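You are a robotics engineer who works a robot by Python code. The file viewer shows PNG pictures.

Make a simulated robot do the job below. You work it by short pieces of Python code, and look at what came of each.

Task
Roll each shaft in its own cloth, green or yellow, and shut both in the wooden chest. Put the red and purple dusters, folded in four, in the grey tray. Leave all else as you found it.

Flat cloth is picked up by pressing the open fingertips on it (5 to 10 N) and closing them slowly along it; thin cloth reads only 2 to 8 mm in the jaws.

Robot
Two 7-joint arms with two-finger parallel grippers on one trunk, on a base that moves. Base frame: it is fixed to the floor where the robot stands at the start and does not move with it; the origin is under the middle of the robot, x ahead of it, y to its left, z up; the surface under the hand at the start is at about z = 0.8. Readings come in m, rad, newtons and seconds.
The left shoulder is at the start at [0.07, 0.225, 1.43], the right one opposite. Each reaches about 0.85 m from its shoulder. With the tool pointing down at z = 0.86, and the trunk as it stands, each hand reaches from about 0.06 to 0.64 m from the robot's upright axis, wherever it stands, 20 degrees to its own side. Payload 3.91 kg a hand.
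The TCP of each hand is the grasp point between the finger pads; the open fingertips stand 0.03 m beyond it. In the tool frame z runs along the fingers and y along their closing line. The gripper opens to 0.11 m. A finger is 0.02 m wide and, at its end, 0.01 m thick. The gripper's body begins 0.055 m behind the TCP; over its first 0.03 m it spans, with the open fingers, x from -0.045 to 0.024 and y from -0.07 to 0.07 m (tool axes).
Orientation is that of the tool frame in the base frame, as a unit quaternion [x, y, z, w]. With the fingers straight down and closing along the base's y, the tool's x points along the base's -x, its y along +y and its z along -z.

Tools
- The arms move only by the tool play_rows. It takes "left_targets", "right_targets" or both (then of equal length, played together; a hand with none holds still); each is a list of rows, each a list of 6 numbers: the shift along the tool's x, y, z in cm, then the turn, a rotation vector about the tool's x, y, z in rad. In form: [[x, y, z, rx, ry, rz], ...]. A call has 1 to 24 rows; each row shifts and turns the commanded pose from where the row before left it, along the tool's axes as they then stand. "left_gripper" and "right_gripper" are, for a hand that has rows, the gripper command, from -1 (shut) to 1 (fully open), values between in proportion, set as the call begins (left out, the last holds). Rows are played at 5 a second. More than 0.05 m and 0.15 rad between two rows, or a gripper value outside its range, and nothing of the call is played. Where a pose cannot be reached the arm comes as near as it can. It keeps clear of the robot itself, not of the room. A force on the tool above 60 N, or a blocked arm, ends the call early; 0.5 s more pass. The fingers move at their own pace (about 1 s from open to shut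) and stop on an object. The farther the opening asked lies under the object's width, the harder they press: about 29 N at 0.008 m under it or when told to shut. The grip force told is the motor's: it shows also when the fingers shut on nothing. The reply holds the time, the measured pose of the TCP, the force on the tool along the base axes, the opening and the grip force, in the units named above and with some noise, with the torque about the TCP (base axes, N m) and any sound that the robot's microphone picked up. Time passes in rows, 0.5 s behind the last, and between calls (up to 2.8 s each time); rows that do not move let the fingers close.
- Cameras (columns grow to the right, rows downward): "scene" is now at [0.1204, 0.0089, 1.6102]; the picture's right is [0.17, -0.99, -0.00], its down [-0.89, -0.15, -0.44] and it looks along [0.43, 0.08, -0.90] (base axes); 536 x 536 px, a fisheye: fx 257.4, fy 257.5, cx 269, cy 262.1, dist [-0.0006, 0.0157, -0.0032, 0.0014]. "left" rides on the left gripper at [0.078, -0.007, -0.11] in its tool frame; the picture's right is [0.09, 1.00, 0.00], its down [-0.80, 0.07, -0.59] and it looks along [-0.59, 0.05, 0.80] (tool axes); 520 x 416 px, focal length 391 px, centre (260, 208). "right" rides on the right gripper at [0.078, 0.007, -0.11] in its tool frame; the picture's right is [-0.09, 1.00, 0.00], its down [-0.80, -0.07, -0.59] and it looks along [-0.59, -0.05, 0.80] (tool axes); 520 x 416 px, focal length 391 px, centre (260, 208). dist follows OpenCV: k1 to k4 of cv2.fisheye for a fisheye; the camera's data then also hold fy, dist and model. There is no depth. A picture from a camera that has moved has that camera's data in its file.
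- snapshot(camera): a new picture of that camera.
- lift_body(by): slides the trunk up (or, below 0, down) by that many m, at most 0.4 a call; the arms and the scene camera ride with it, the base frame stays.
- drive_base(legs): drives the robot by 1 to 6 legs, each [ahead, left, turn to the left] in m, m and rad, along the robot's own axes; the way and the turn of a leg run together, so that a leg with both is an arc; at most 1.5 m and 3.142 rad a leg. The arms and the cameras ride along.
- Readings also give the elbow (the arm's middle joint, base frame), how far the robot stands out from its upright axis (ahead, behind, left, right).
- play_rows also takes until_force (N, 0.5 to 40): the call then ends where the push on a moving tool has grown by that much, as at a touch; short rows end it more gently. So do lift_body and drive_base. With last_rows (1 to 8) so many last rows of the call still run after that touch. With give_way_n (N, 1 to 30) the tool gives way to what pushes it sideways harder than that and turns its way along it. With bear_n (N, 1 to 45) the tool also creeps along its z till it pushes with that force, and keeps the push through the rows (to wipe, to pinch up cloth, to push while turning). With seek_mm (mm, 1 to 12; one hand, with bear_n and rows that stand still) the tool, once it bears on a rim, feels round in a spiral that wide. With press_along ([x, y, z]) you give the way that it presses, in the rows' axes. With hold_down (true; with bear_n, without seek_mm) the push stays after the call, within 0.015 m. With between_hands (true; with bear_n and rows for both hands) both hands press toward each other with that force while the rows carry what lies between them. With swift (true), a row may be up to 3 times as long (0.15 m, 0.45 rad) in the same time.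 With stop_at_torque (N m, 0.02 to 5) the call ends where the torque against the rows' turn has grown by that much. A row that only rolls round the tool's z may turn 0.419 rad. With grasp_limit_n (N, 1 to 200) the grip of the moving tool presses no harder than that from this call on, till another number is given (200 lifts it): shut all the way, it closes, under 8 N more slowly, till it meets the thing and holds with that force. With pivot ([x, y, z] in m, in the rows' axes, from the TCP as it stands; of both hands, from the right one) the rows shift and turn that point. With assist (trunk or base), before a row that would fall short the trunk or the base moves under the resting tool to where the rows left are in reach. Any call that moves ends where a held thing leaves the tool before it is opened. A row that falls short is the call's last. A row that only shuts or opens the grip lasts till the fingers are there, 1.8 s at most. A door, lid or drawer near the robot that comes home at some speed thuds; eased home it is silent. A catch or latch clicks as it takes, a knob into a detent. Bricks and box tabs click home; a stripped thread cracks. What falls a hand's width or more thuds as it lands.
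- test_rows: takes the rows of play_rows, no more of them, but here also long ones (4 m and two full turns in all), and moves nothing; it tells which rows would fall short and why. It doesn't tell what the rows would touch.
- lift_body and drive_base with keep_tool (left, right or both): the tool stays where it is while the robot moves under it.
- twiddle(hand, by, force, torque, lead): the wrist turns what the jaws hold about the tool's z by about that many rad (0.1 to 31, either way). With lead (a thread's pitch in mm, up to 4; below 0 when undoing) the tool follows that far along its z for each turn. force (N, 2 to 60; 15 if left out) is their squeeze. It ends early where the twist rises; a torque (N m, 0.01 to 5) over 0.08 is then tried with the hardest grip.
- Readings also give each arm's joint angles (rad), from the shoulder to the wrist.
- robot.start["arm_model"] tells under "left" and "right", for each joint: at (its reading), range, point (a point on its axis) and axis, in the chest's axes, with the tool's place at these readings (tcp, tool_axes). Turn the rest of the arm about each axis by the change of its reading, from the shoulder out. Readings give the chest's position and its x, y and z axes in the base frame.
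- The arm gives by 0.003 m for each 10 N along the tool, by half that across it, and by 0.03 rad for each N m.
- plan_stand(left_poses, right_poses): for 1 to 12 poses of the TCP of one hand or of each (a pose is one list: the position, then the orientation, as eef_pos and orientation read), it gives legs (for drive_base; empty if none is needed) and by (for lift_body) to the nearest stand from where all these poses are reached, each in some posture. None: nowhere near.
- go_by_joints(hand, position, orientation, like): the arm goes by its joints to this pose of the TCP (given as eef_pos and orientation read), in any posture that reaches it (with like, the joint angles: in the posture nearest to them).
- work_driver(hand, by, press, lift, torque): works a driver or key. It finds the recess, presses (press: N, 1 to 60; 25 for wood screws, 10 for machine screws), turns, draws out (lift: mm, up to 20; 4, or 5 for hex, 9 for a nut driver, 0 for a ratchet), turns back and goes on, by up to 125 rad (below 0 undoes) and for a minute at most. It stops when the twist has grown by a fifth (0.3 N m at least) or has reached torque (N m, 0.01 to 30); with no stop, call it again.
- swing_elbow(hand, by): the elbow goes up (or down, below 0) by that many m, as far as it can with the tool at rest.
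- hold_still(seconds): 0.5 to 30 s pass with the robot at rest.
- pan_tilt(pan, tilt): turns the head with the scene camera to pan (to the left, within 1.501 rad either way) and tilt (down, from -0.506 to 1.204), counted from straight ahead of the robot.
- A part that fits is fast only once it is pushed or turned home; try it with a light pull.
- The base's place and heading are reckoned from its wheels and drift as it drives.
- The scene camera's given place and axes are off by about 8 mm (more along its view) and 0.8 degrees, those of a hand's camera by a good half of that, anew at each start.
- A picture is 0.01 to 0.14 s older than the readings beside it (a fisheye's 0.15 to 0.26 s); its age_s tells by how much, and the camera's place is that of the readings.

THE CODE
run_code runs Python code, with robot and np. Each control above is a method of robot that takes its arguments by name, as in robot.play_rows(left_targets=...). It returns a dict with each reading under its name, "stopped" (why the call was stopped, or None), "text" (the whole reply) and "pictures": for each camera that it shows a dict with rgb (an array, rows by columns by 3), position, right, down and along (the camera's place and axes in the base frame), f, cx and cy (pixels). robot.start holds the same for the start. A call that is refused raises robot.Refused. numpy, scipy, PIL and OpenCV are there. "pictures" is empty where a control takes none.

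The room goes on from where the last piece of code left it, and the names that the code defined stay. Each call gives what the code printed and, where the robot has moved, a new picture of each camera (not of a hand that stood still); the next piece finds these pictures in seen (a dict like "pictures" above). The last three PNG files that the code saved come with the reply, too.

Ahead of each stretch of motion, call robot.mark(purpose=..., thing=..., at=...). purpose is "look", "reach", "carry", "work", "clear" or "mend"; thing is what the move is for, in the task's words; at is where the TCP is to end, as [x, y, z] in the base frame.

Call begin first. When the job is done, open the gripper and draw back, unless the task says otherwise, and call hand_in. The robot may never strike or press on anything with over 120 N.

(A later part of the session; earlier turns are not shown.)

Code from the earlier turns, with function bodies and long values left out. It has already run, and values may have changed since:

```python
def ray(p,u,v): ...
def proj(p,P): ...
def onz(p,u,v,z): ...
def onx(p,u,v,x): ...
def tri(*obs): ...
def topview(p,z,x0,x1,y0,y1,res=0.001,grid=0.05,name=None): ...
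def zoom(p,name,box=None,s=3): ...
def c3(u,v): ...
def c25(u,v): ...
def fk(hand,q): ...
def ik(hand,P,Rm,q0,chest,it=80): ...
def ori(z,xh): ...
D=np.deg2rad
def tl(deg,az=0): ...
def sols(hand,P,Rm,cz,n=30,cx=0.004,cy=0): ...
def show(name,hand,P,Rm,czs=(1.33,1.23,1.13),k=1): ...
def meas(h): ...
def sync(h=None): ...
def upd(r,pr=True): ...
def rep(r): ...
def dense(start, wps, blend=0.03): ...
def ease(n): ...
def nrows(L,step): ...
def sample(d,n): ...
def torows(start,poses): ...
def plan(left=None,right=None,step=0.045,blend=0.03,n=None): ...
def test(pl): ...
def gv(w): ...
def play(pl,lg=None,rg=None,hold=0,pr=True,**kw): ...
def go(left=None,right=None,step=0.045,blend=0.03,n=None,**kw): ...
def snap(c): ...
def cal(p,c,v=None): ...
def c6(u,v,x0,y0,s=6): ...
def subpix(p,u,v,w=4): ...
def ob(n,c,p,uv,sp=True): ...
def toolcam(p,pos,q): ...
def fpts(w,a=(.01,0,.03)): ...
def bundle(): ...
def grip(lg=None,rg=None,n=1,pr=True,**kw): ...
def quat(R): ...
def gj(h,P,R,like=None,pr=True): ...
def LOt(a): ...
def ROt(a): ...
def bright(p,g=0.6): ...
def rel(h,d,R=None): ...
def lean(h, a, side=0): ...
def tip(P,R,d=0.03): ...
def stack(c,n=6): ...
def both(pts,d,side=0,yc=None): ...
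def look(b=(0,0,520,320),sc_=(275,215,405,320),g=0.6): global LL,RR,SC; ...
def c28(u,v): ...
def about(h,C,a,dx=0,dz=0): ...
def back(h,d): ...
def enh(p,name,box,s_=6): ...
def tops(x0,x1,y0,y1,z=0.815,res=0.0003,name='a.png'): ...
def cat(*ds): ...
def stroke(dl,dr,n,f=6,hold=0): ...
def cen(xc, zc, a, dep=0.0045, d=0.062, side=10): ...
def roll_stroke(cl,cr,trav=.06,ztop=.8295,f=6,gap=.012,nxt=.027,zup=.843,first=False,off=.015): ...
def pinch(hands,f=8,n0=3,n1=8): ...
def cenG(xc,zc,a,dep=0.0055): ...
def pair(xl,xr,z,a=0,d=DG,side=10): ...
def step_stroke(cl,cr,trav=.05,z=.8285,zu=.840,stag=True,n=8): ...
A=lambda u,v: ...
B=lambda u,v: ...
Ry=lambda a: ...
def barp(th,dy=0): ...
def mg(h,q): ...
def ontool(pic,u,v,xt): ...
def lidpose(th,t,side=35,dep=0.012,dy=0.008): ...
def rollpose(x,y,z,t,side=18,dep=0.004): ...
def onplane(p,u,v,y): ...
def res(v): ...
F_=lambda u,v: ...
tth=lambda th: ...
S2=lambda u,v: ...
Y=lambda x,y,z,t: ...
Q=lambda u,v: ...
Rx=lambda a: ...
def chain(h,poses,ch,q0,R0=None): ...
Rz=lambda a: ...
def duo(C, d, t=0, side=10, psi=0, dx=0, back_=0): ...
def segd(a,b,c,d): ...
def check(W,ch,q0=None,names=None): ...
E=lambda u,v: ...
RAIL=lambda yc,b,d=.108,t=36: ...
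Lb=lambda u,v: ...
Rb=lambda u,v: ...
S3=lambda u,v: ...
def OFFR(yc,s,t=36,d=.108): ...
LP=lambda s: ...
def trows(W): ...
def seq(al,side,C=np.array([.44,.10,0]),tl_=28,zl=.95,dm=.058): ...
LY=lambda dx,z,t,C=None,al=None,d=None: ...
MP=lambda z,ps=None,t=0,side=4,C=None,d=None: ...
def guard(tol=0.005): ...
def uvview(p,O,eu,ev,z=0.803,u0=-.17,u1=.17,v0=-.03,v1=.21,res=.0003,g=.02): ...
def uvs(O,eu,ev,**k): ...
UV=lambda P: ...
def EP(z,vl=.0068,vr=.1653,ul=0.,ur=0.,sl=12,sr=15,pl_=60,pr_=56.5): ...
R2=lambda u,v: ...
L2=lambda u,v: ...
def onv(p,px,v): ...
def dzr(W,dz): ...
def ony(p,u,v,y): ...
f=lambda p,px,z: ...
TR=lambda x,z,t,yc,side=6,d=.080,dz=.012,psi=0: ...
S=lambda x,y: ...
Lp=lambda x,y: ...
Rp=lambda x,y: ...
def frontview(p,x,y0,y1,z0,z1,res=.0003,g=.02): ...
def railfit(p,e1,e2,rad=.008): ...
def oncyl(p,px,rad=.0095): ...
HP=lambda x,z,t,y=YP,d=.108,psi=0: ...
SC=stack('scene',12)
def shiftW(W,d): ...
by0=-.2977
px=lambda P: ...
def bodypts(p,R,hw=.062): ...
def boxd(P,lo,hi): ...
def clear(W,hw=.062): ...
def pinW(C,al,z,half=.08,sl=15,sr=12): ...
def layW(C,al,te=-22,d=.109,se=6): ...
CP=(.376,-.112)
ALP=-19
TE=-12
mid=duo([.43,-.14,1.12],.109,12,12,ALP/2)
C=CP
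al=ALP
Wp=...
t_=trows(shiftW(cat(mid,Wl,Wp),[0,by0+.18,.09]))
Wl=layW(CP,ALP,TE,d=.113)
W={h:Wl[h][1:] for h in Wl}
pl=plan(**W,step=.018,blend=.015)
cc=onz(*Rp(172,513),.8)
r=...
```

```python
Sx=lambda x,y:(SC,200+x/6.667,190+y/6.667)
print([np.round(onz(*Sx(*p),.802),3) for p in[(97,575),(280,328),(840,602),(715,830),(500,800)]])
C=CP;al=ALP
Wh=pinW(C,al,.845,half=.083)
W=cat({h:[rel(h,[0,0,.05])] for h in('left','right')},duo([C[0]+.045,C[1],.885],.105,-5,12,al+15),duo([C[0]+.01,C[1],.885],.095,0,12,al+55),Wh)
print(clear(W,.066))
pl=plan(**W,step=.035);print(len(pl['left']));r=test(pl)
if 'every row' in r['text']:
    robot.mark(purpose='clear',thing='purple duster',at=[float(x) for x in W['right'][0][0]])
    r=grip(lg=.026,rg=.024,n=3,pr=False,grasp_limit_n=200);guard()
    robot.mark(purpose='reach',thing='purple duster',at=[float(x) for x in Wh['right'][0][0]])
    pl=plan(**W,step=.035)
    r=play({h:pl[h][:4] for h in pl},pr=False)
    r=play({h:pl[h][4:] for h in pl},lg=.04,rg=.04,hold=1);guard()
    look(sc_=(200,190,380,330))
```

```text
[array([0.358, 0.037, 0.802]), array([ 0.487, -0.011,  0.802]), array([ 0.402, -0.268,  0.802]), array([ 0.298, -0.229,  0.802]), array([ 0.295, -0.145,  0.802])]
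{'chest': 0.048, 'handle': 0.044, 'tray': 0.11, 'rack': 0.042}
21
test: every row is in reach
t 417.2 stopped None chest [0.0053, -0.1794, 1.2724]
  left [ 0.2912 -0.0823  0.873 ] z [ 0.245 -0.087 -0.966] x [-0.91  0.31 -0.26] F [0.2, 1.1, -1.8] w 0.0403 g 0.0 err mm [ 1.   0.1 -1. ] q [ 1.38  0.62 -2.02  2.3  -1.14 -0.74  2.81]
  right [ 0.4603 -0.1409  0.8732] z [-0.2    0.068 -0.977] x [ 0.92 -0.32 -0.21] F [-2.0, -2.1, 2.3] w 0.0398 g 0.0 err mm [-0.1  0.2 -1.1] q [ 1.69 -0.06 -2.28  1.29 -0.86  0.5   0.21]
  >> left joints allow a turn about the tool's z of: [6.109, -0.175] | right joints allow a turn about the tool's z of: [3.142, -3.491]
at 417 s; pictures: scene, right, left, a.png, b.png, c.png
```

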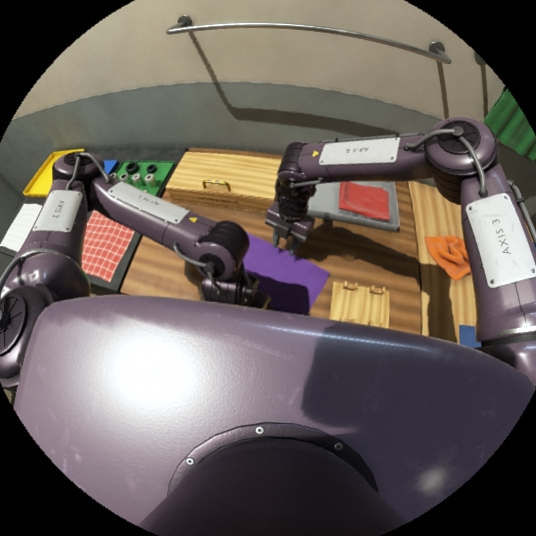

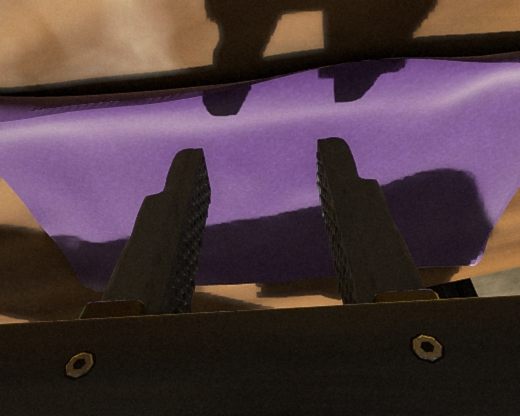

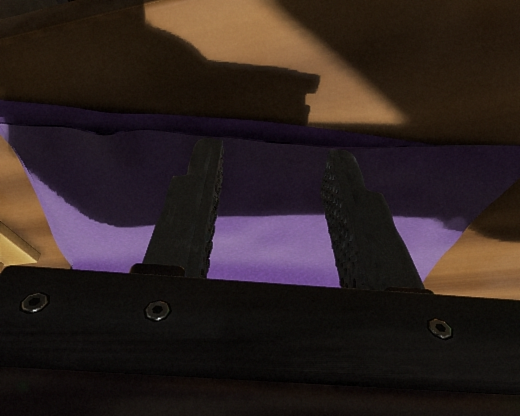

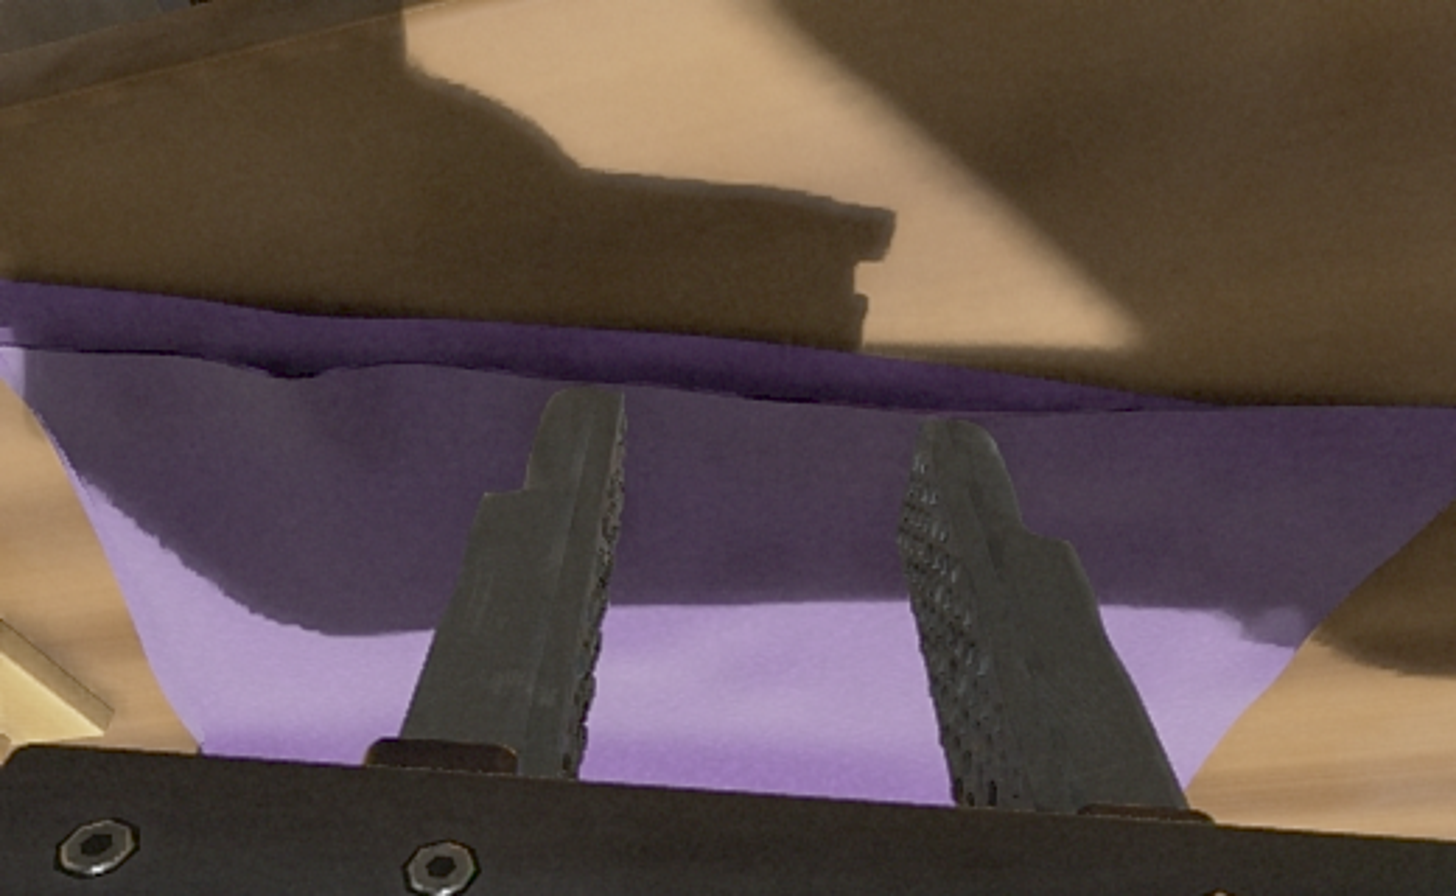

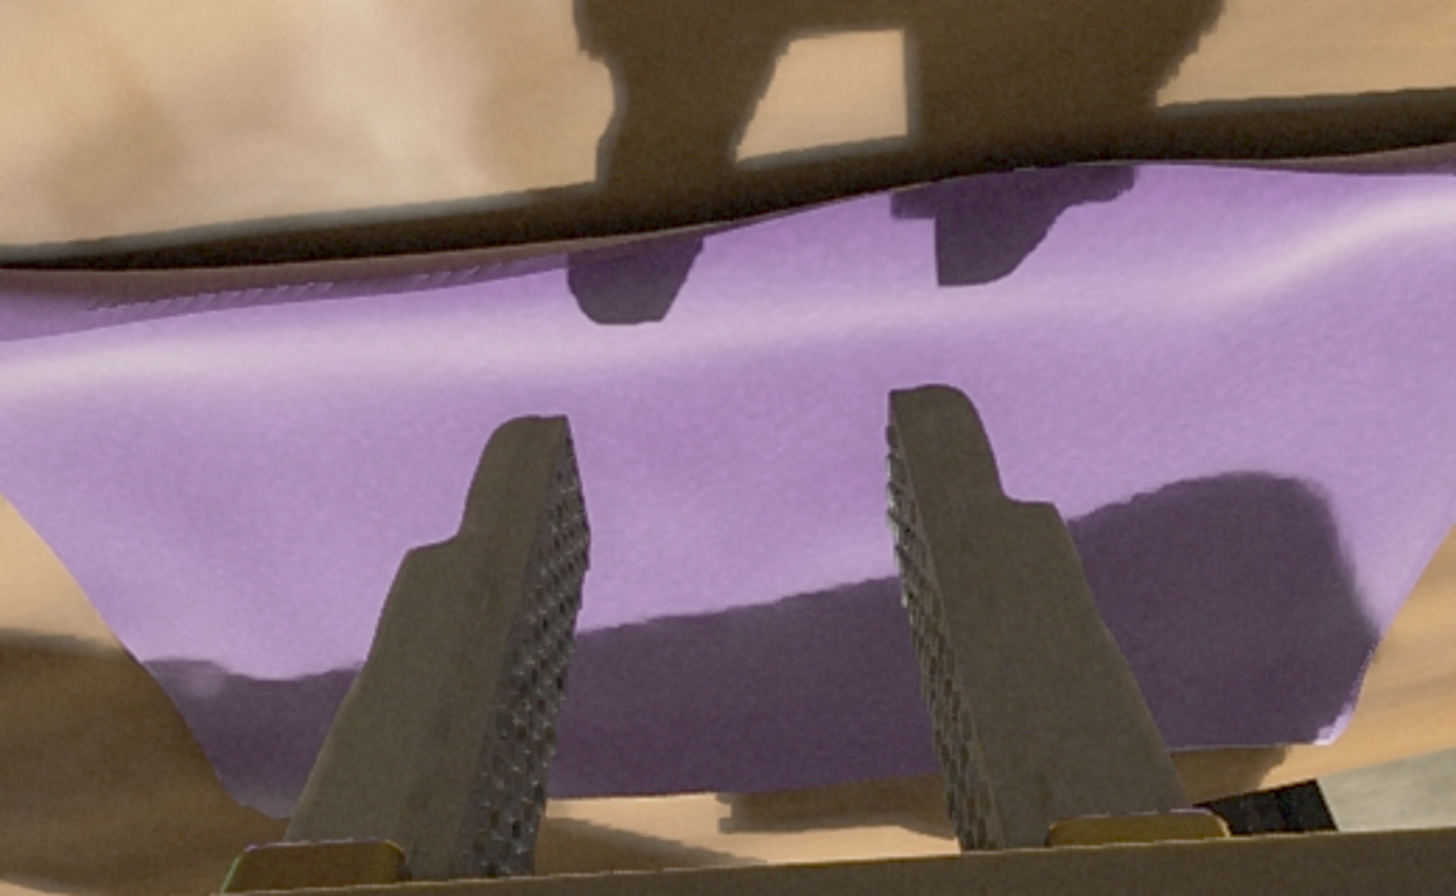

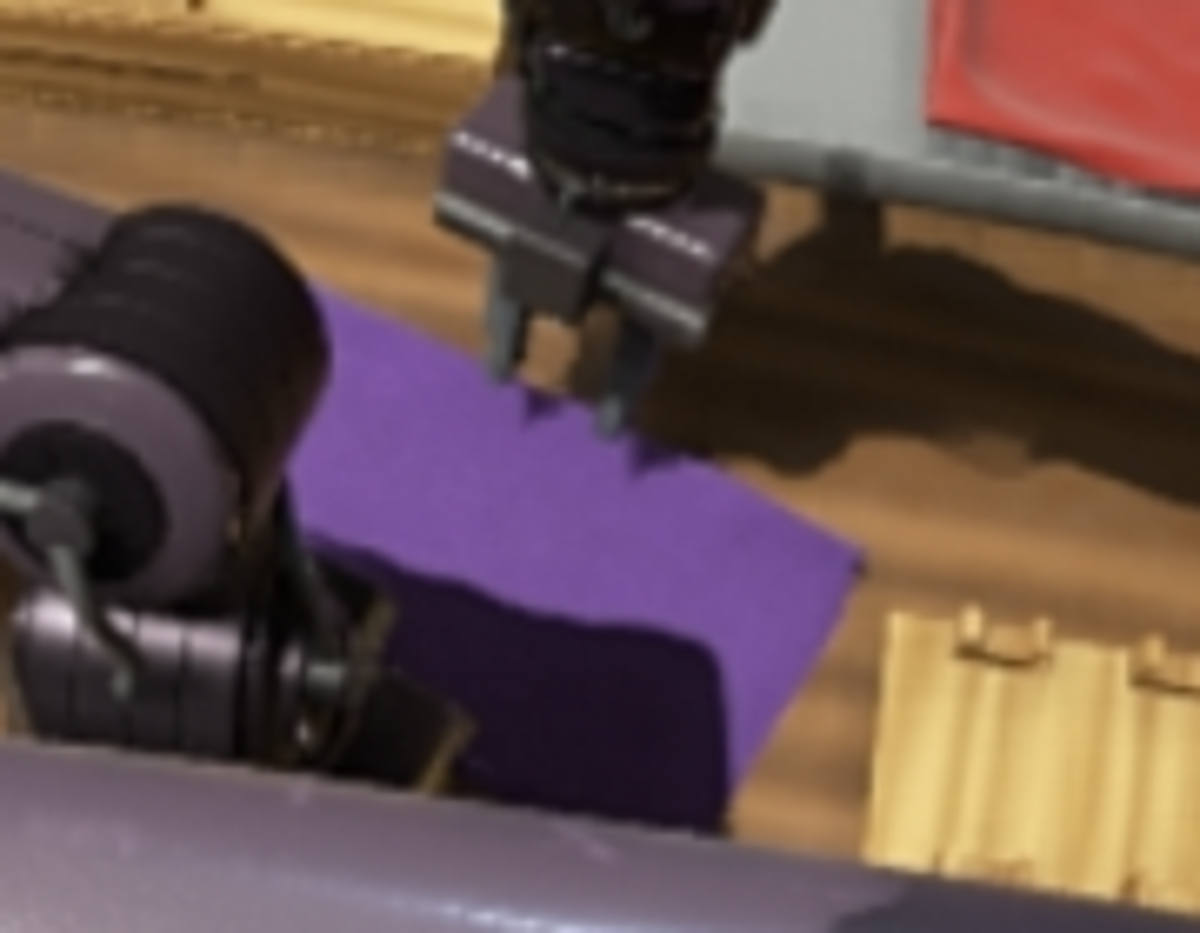

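```python
ev=np.array([np.cos(D(ALP)),np.sin(D(ALP)),0]);eu=np.array([-ev[1],ev[0],0]);O=np.array([CP[0],CP[1],0])-.08*ev
uvs(O,eu,ev,u0=-.17,u1=.17,v0=-.03,v1=.21)
for n,pts in(('L bottom',[(0,280),(300,314),(620,330),(770,345),(920,362),(1200,403),(1456,408)]),('L top',[(0,346),(400,364),(620,385),(770,399),(920,410)]),('L sides',[(20,395),(200,740),(1456,500),(1190,785)])):
    print(n,[UV(onz(*Lp(*p),.802)) for p in pts])
for n,pts,z in(('R crease',[(0,267),(400,258),(620,235),(730,222),(890,188),(1150,162),(1456,142)],.805),('R sides',[(0,492),(240,803),(1456,525),(1335,740)],.802)):
    print(n,[UV(onz(*Rp(*p),z)) for p in pts])
```

```text
L bottom [(-0.1311, 0.0117), (-0.0804, 0.0129), (-0.0241, 0.0097), (0.0026, 0.0098), (0.0299, 0.0104), (0.0833, 0.0137), (0.1299, 0.0092)]
L top [(-0.1372, 0.0268), (-0.0642, 0.0222), (-0.0239, 0.0224), (0.0042, 0.0224), (0.0325, 0.0216)]
L sides [(-0.1384, 0.0388), (-0.1398, 0.1679), (0.1446, 0.0321), (0.1417, 0.1519)]
R crease [(0.1089, 0.1804), (0.0485, 0.1758), (0.0146, 0.1762), (-0.002, 0.1767), (-0.0257, 0.1798), (-0.063, 0.1801), (-0.1064, 0.1788)]
R sides [(0.1387, 0.1334), (0.1418, 0.0195), (-0.1417, 0.0934), (-0.1431, 0.0147)]
at 417 s; pictures: a.png, b.png, c.png
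```

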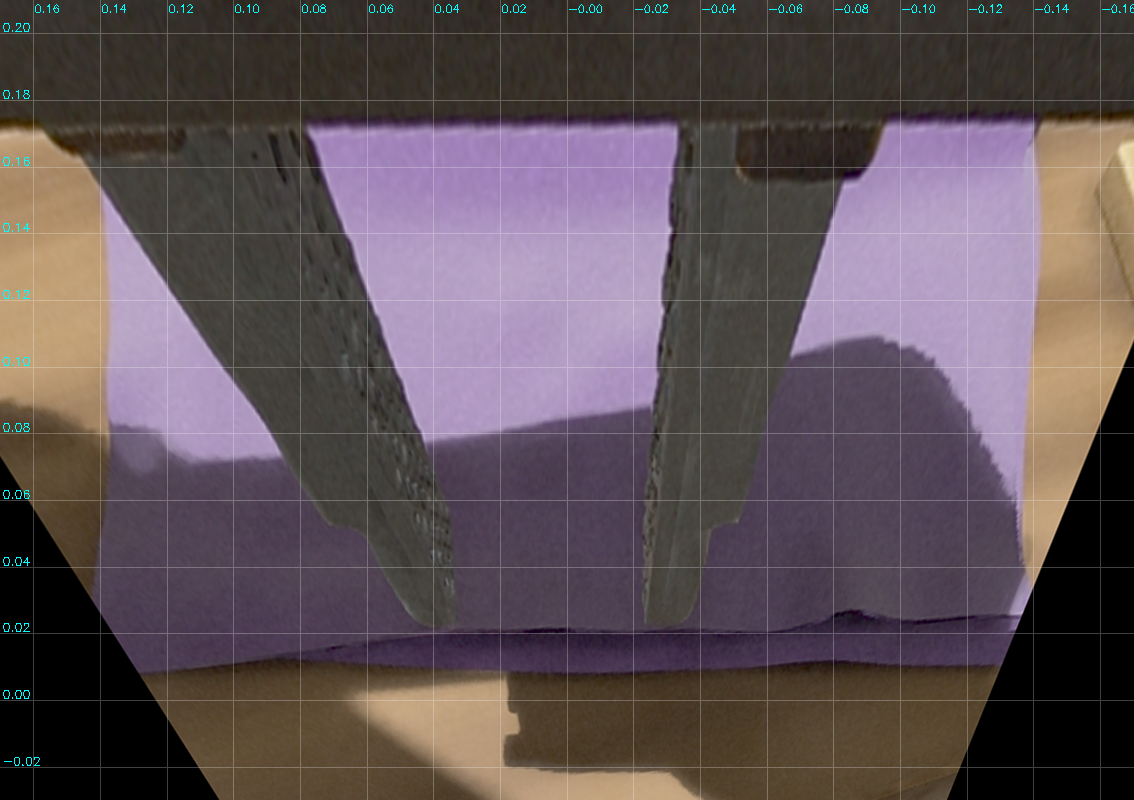

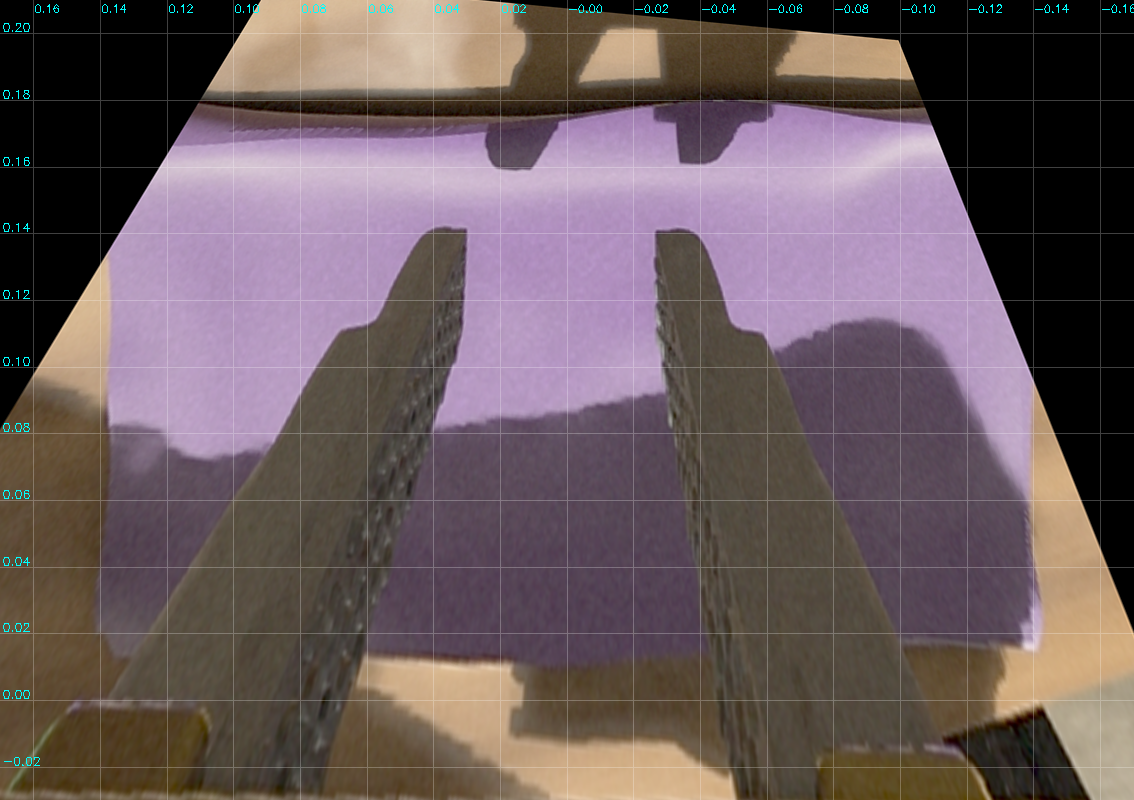

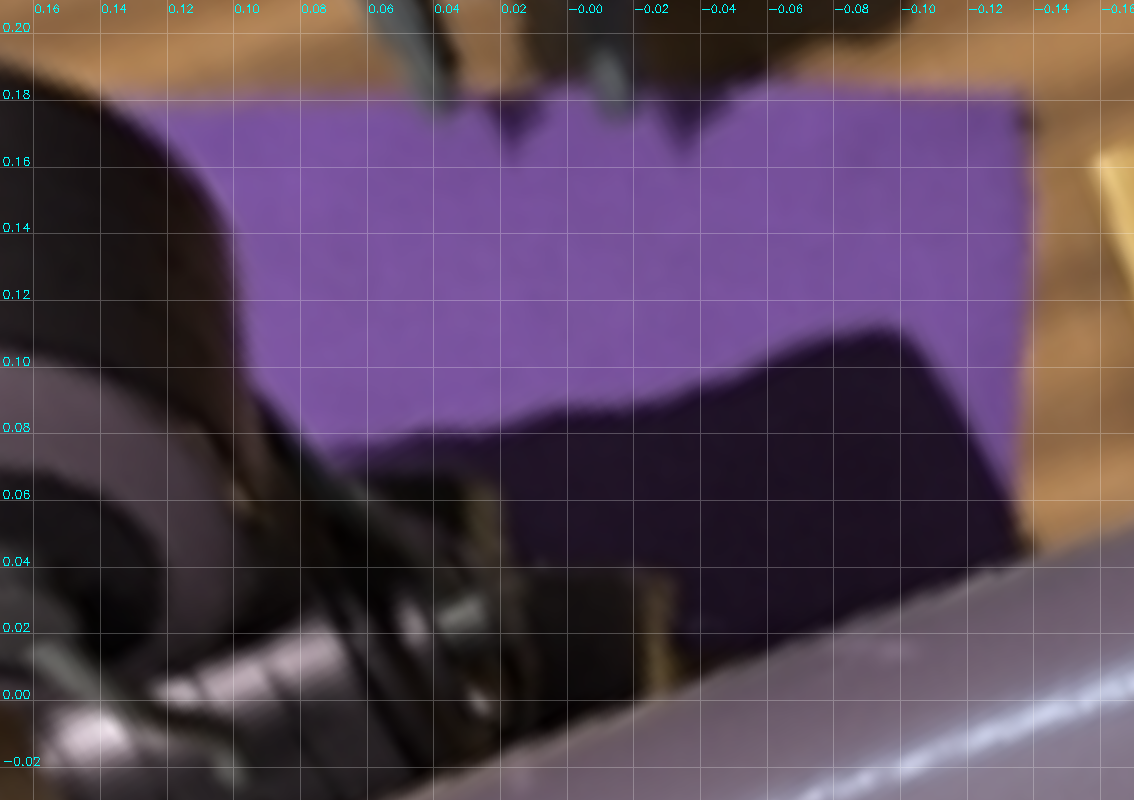

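```python
PSP=90+ALP
EP=lambda z,vl=.0208,vr=.172,sl=15,sr=12,ul=0.,ur=0.:dict(left=[tip(O+ul*eu+vl*ev+[0,0,z],Rz(PSP)@lean('left',0,sl))],right=[tip(O+ur*eu+vr*ev+[0,0,z],Rz(PSP)@lean('right',0,sr))])
W=cat(EP(.822),EP(.8075))
pl=plan(**W,step=.012,blend=.01);print(len(pl['left']));r=test(pl)
if 'every row' in r['text']:
    robot.mark(purpose='reach',thing='purple duster',at=[float(x) for x in W['right'][-1][0]])
    r=play(pl,lg=.044,rg=.044,hold=1);guard()
    look(b=(130,70,400,240),sc_=None)
    for h in('left','right'):
        P,R=meas(h);T=P+.03*R[:,2];print(h,UV(T),round(T[2],4),'outer',UV(T+.01*R[:,0]))
```

```text
6
test: every row is in reach
t 418.9 stopped None chest [0.0054, -0.1794, 1.2717]
  left [ 0.3127 -0.0909  0.8357] z [ 0.243 -0.088 -0.966] x [-0.92  0.31 -0.26] F [3.1, 0.7, -0.6] w 0.0443 g 0.1 err mm [ 0.  -0.7 -0.8] q [ 1.32  0.59 -2.04  2.15 -1.   -0.74  2.64]
  right [ 0.4693 -0.1439  0.8356] z [-0.195  0.066 -0.979] x [ 0.93 -0.31 -0.21] F [-1.3, 1.0, -0.4] w 0.0438 g 0.0 err mm [ 0.4  0.1 -1.2] q [ 1.55 -0.07 -2.23  1.15 -0.93  0.44  0.08]
  >> left joints allow a turn about the tool's z of: [5.934, -0.524] | right joints allow a turn about the tool's z of: [3.316, -3.316]
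left (-0.0008, 0.021) 0.8067 outer (-0.0008, 0.0114)
right (0.0002, 0.1724) 0.8062 outer (0.0002, 0.1822)
at 419 s; pictures: scene, right, left, a.png, b.png
```

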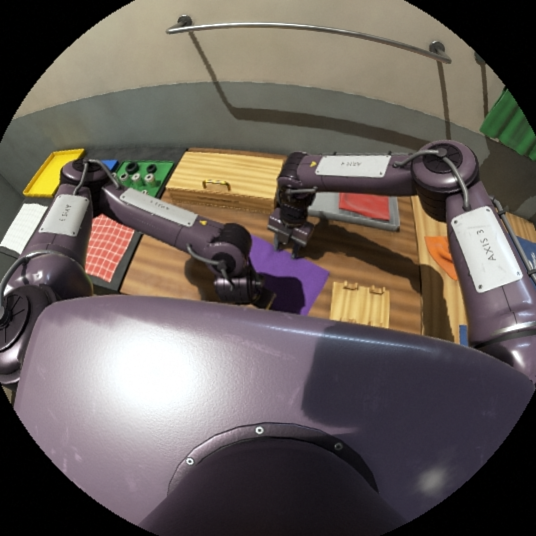

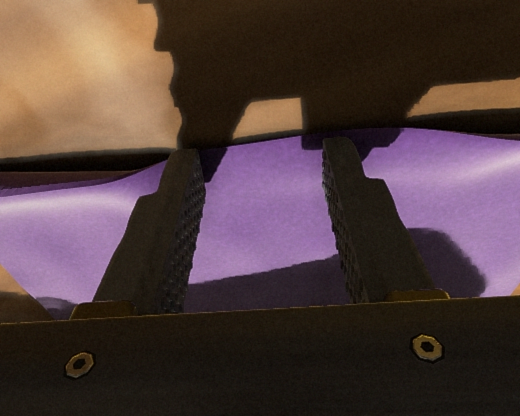

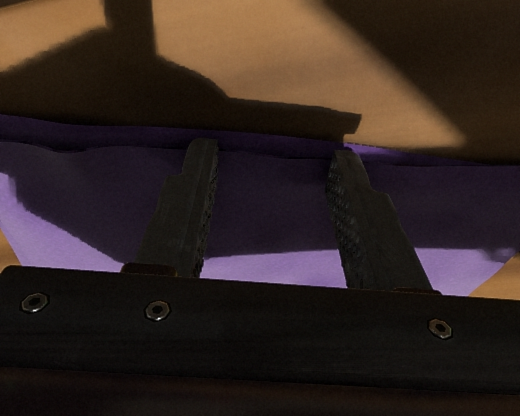

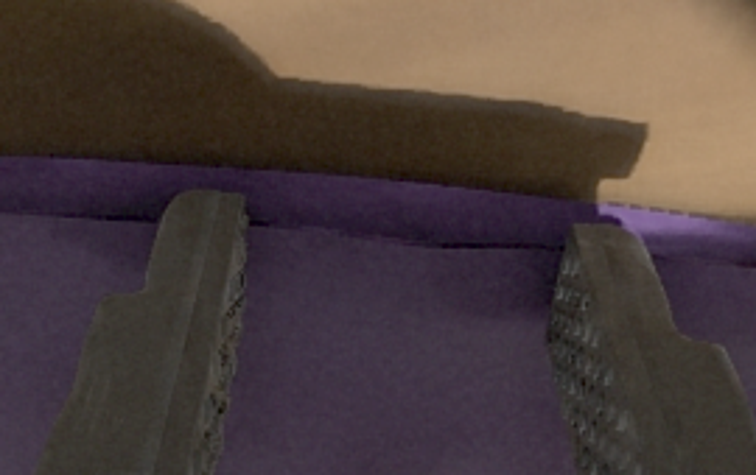

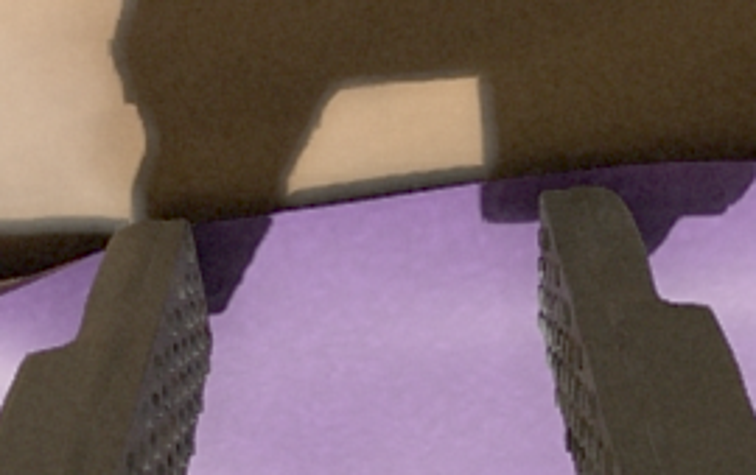

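```python
r=pinch(['left','right'],8)
look(sc_=(200,190,380,330))
```

```text
t 422.9 stopped None chest [0.0037, -0.1796, 1.2718]
  left [ 0.3147 -0.0923  0.8332] z [ 0.247 -0.086 -0.965] x [-0.91  0.31 -0.26] F [1.5, -0.1, 8.5] w 0.0057 g 26.1 err mm [ 0.9 -0.8 -0.1] q [ 1.31  0.59 -2.04  2.13 -1.   -0.74  2.63]
  right [ 0.4682 -0.1435  0.8328] z [-0.197  0.065 -0.978] x [ 0.92 -0.32 -0.21] F [0.6, -1.2, 8.0] w 0.0019 g 28.9 err mm [-0.4 -0.1  0.1] q [ 1.54 -0.08 -2.24  1.13 -0.93  0.44  0.08]
  >> left joints allow a turn about the tool's z of: [5.934, -0.524] | right joints allow a turn about the tool's z of: [3.316, -3.316]
at 423 s; pictures: scene, right, left, a.png, b.png, c.png
```

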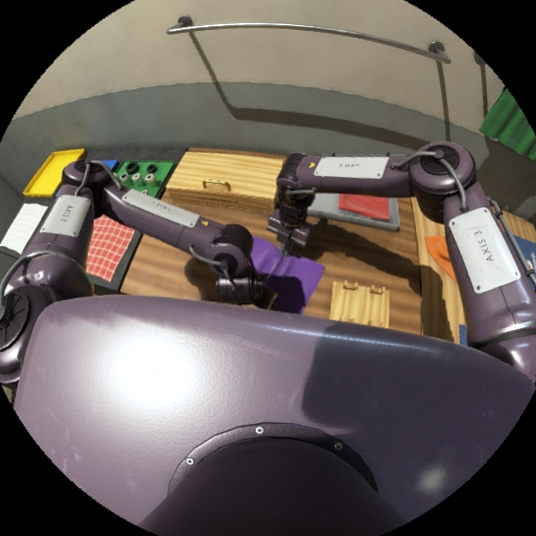

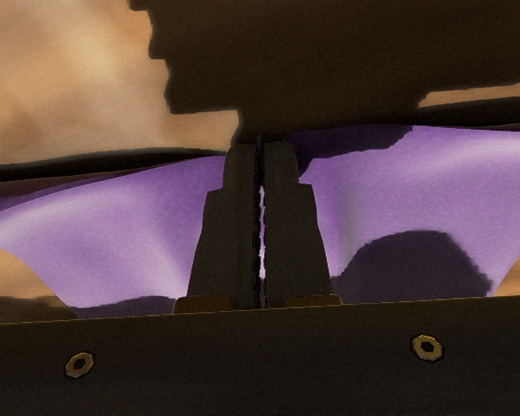

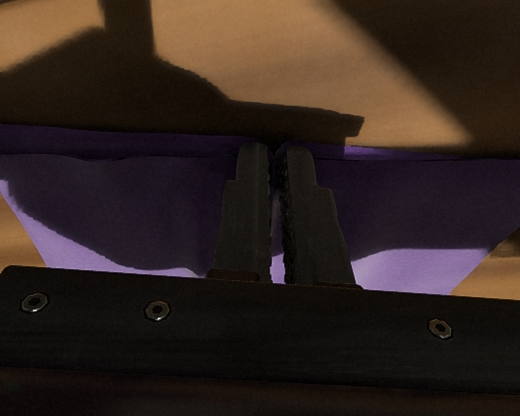

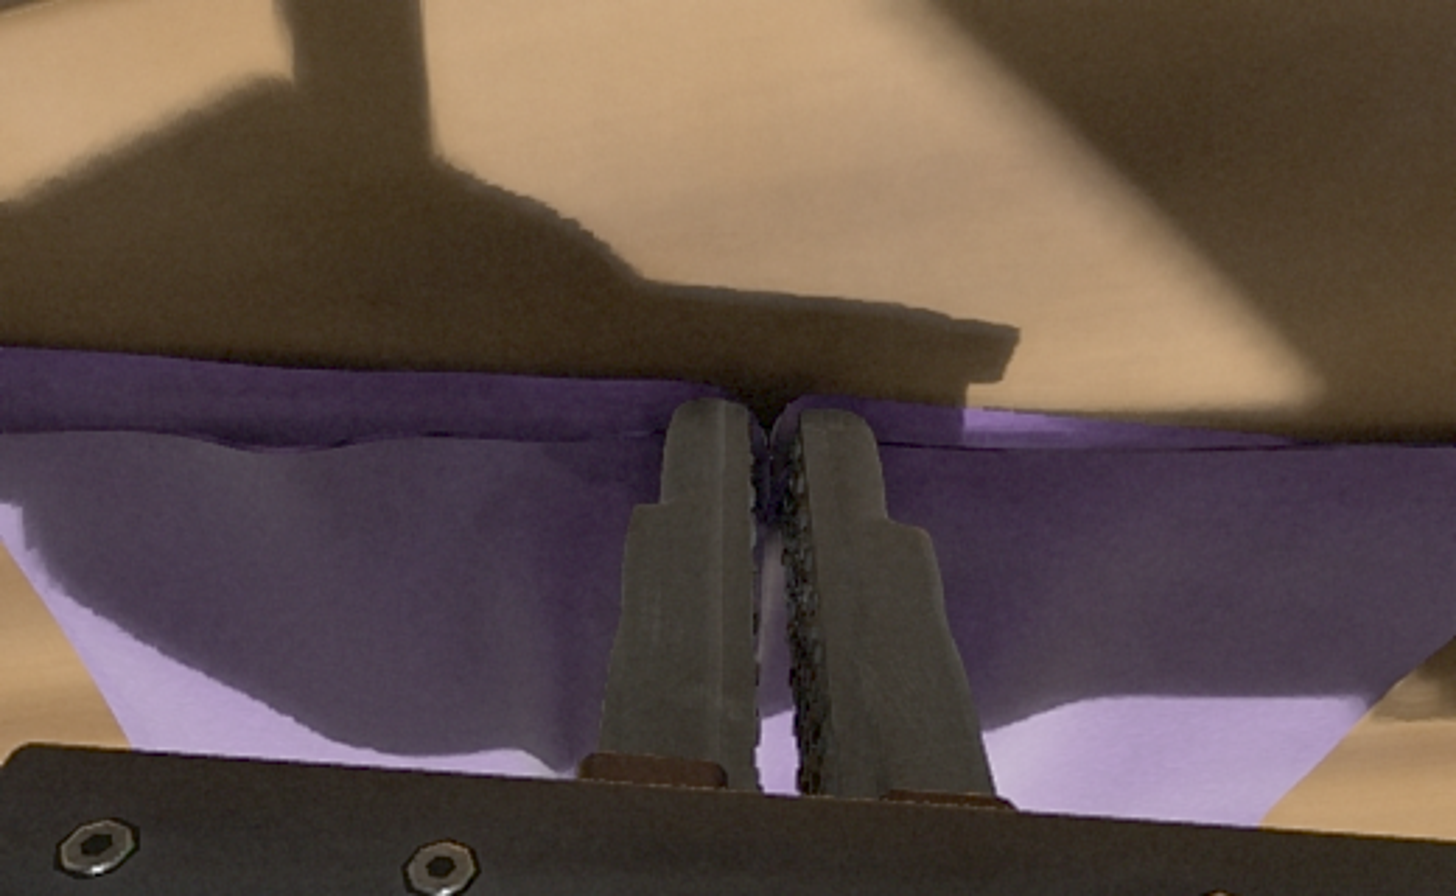

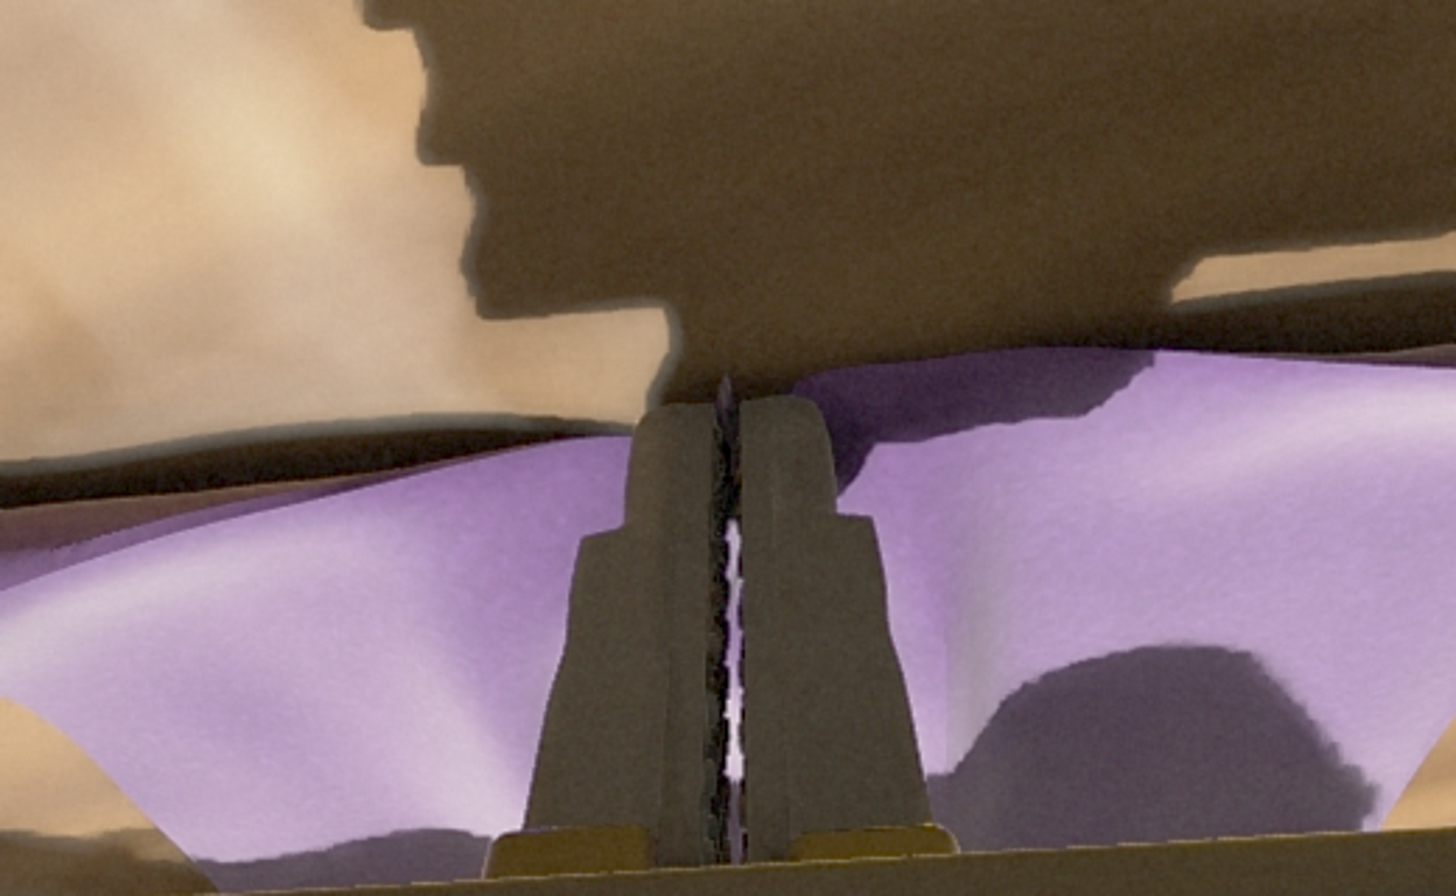

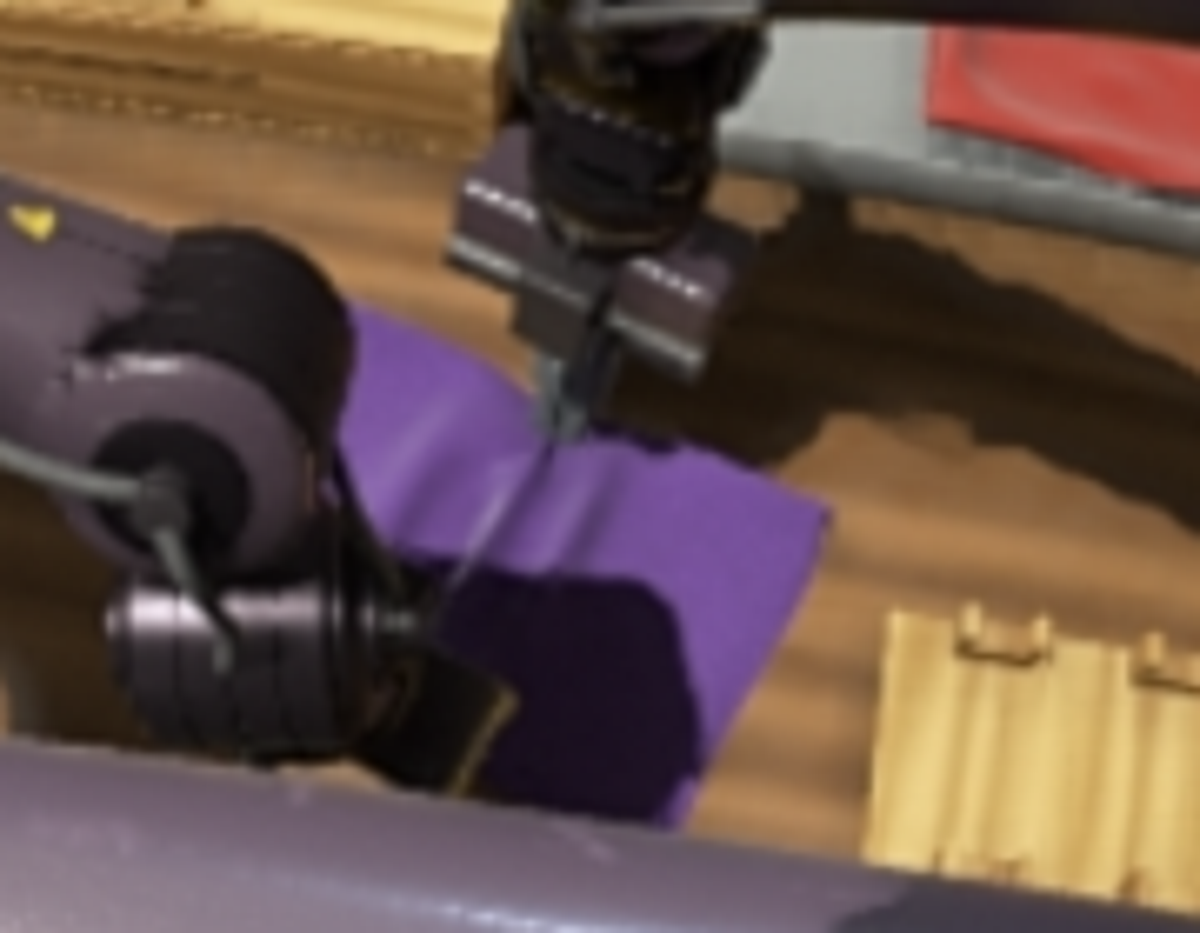

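```python
for h in('left','right'):
    P,R=meas(h);T=P+.03*R[:,2];print(h,UV(T),round(T[2],4))
W=EP(.842,vl=.023,vr=.1715)
robot.mark(purpose='work',thing='purple duster',at=[float(x) for x in W['right'][0][0]])
r=go(**W,step=0.012,blend=0.0,hold=1);guard()
look(sc_=(200,190,380,330))
```

```text
left (-0.0013, 0.0235) 0.8042
right (0.0002, 0.1712) 0.8035
t 424.4 stopped None chest [0.0054, -0.1796, 1.2717]
  left [ 0.3154 -0.0899  0.8676] z [ 0.247 -0.086 -0.965] x [-0.91  0.31 -0.26] F [2.2, -3.0, -1.5] w 0.0056 g 26.0 err mm [ 0.6  1.  -3.4] q [ 1.36  0.61 -1.98  2.22 -1.13 -0.7   2.74]
  right [ 0.4681 -0.1441  0.8688] z [-0.196  0.067 -0.978] x [ 0.92 -0.32 -0.21] F [-2.8, 0.0, 0.6] w 0.0019 g 29.5 err mm [-0.3 -0.3 -2.5] q [ 1.62 -0.04 -2.18  1.23 -0.98  0.45  0.1 ]
  >> left joints allow a turn about the tool's z of: [5.934, -0.349] | right joints allow a turn about the tool's z of: [3.142, -3.316]
at 424 s; pictures: scene, right, left, a.png, b.png, c.png
```

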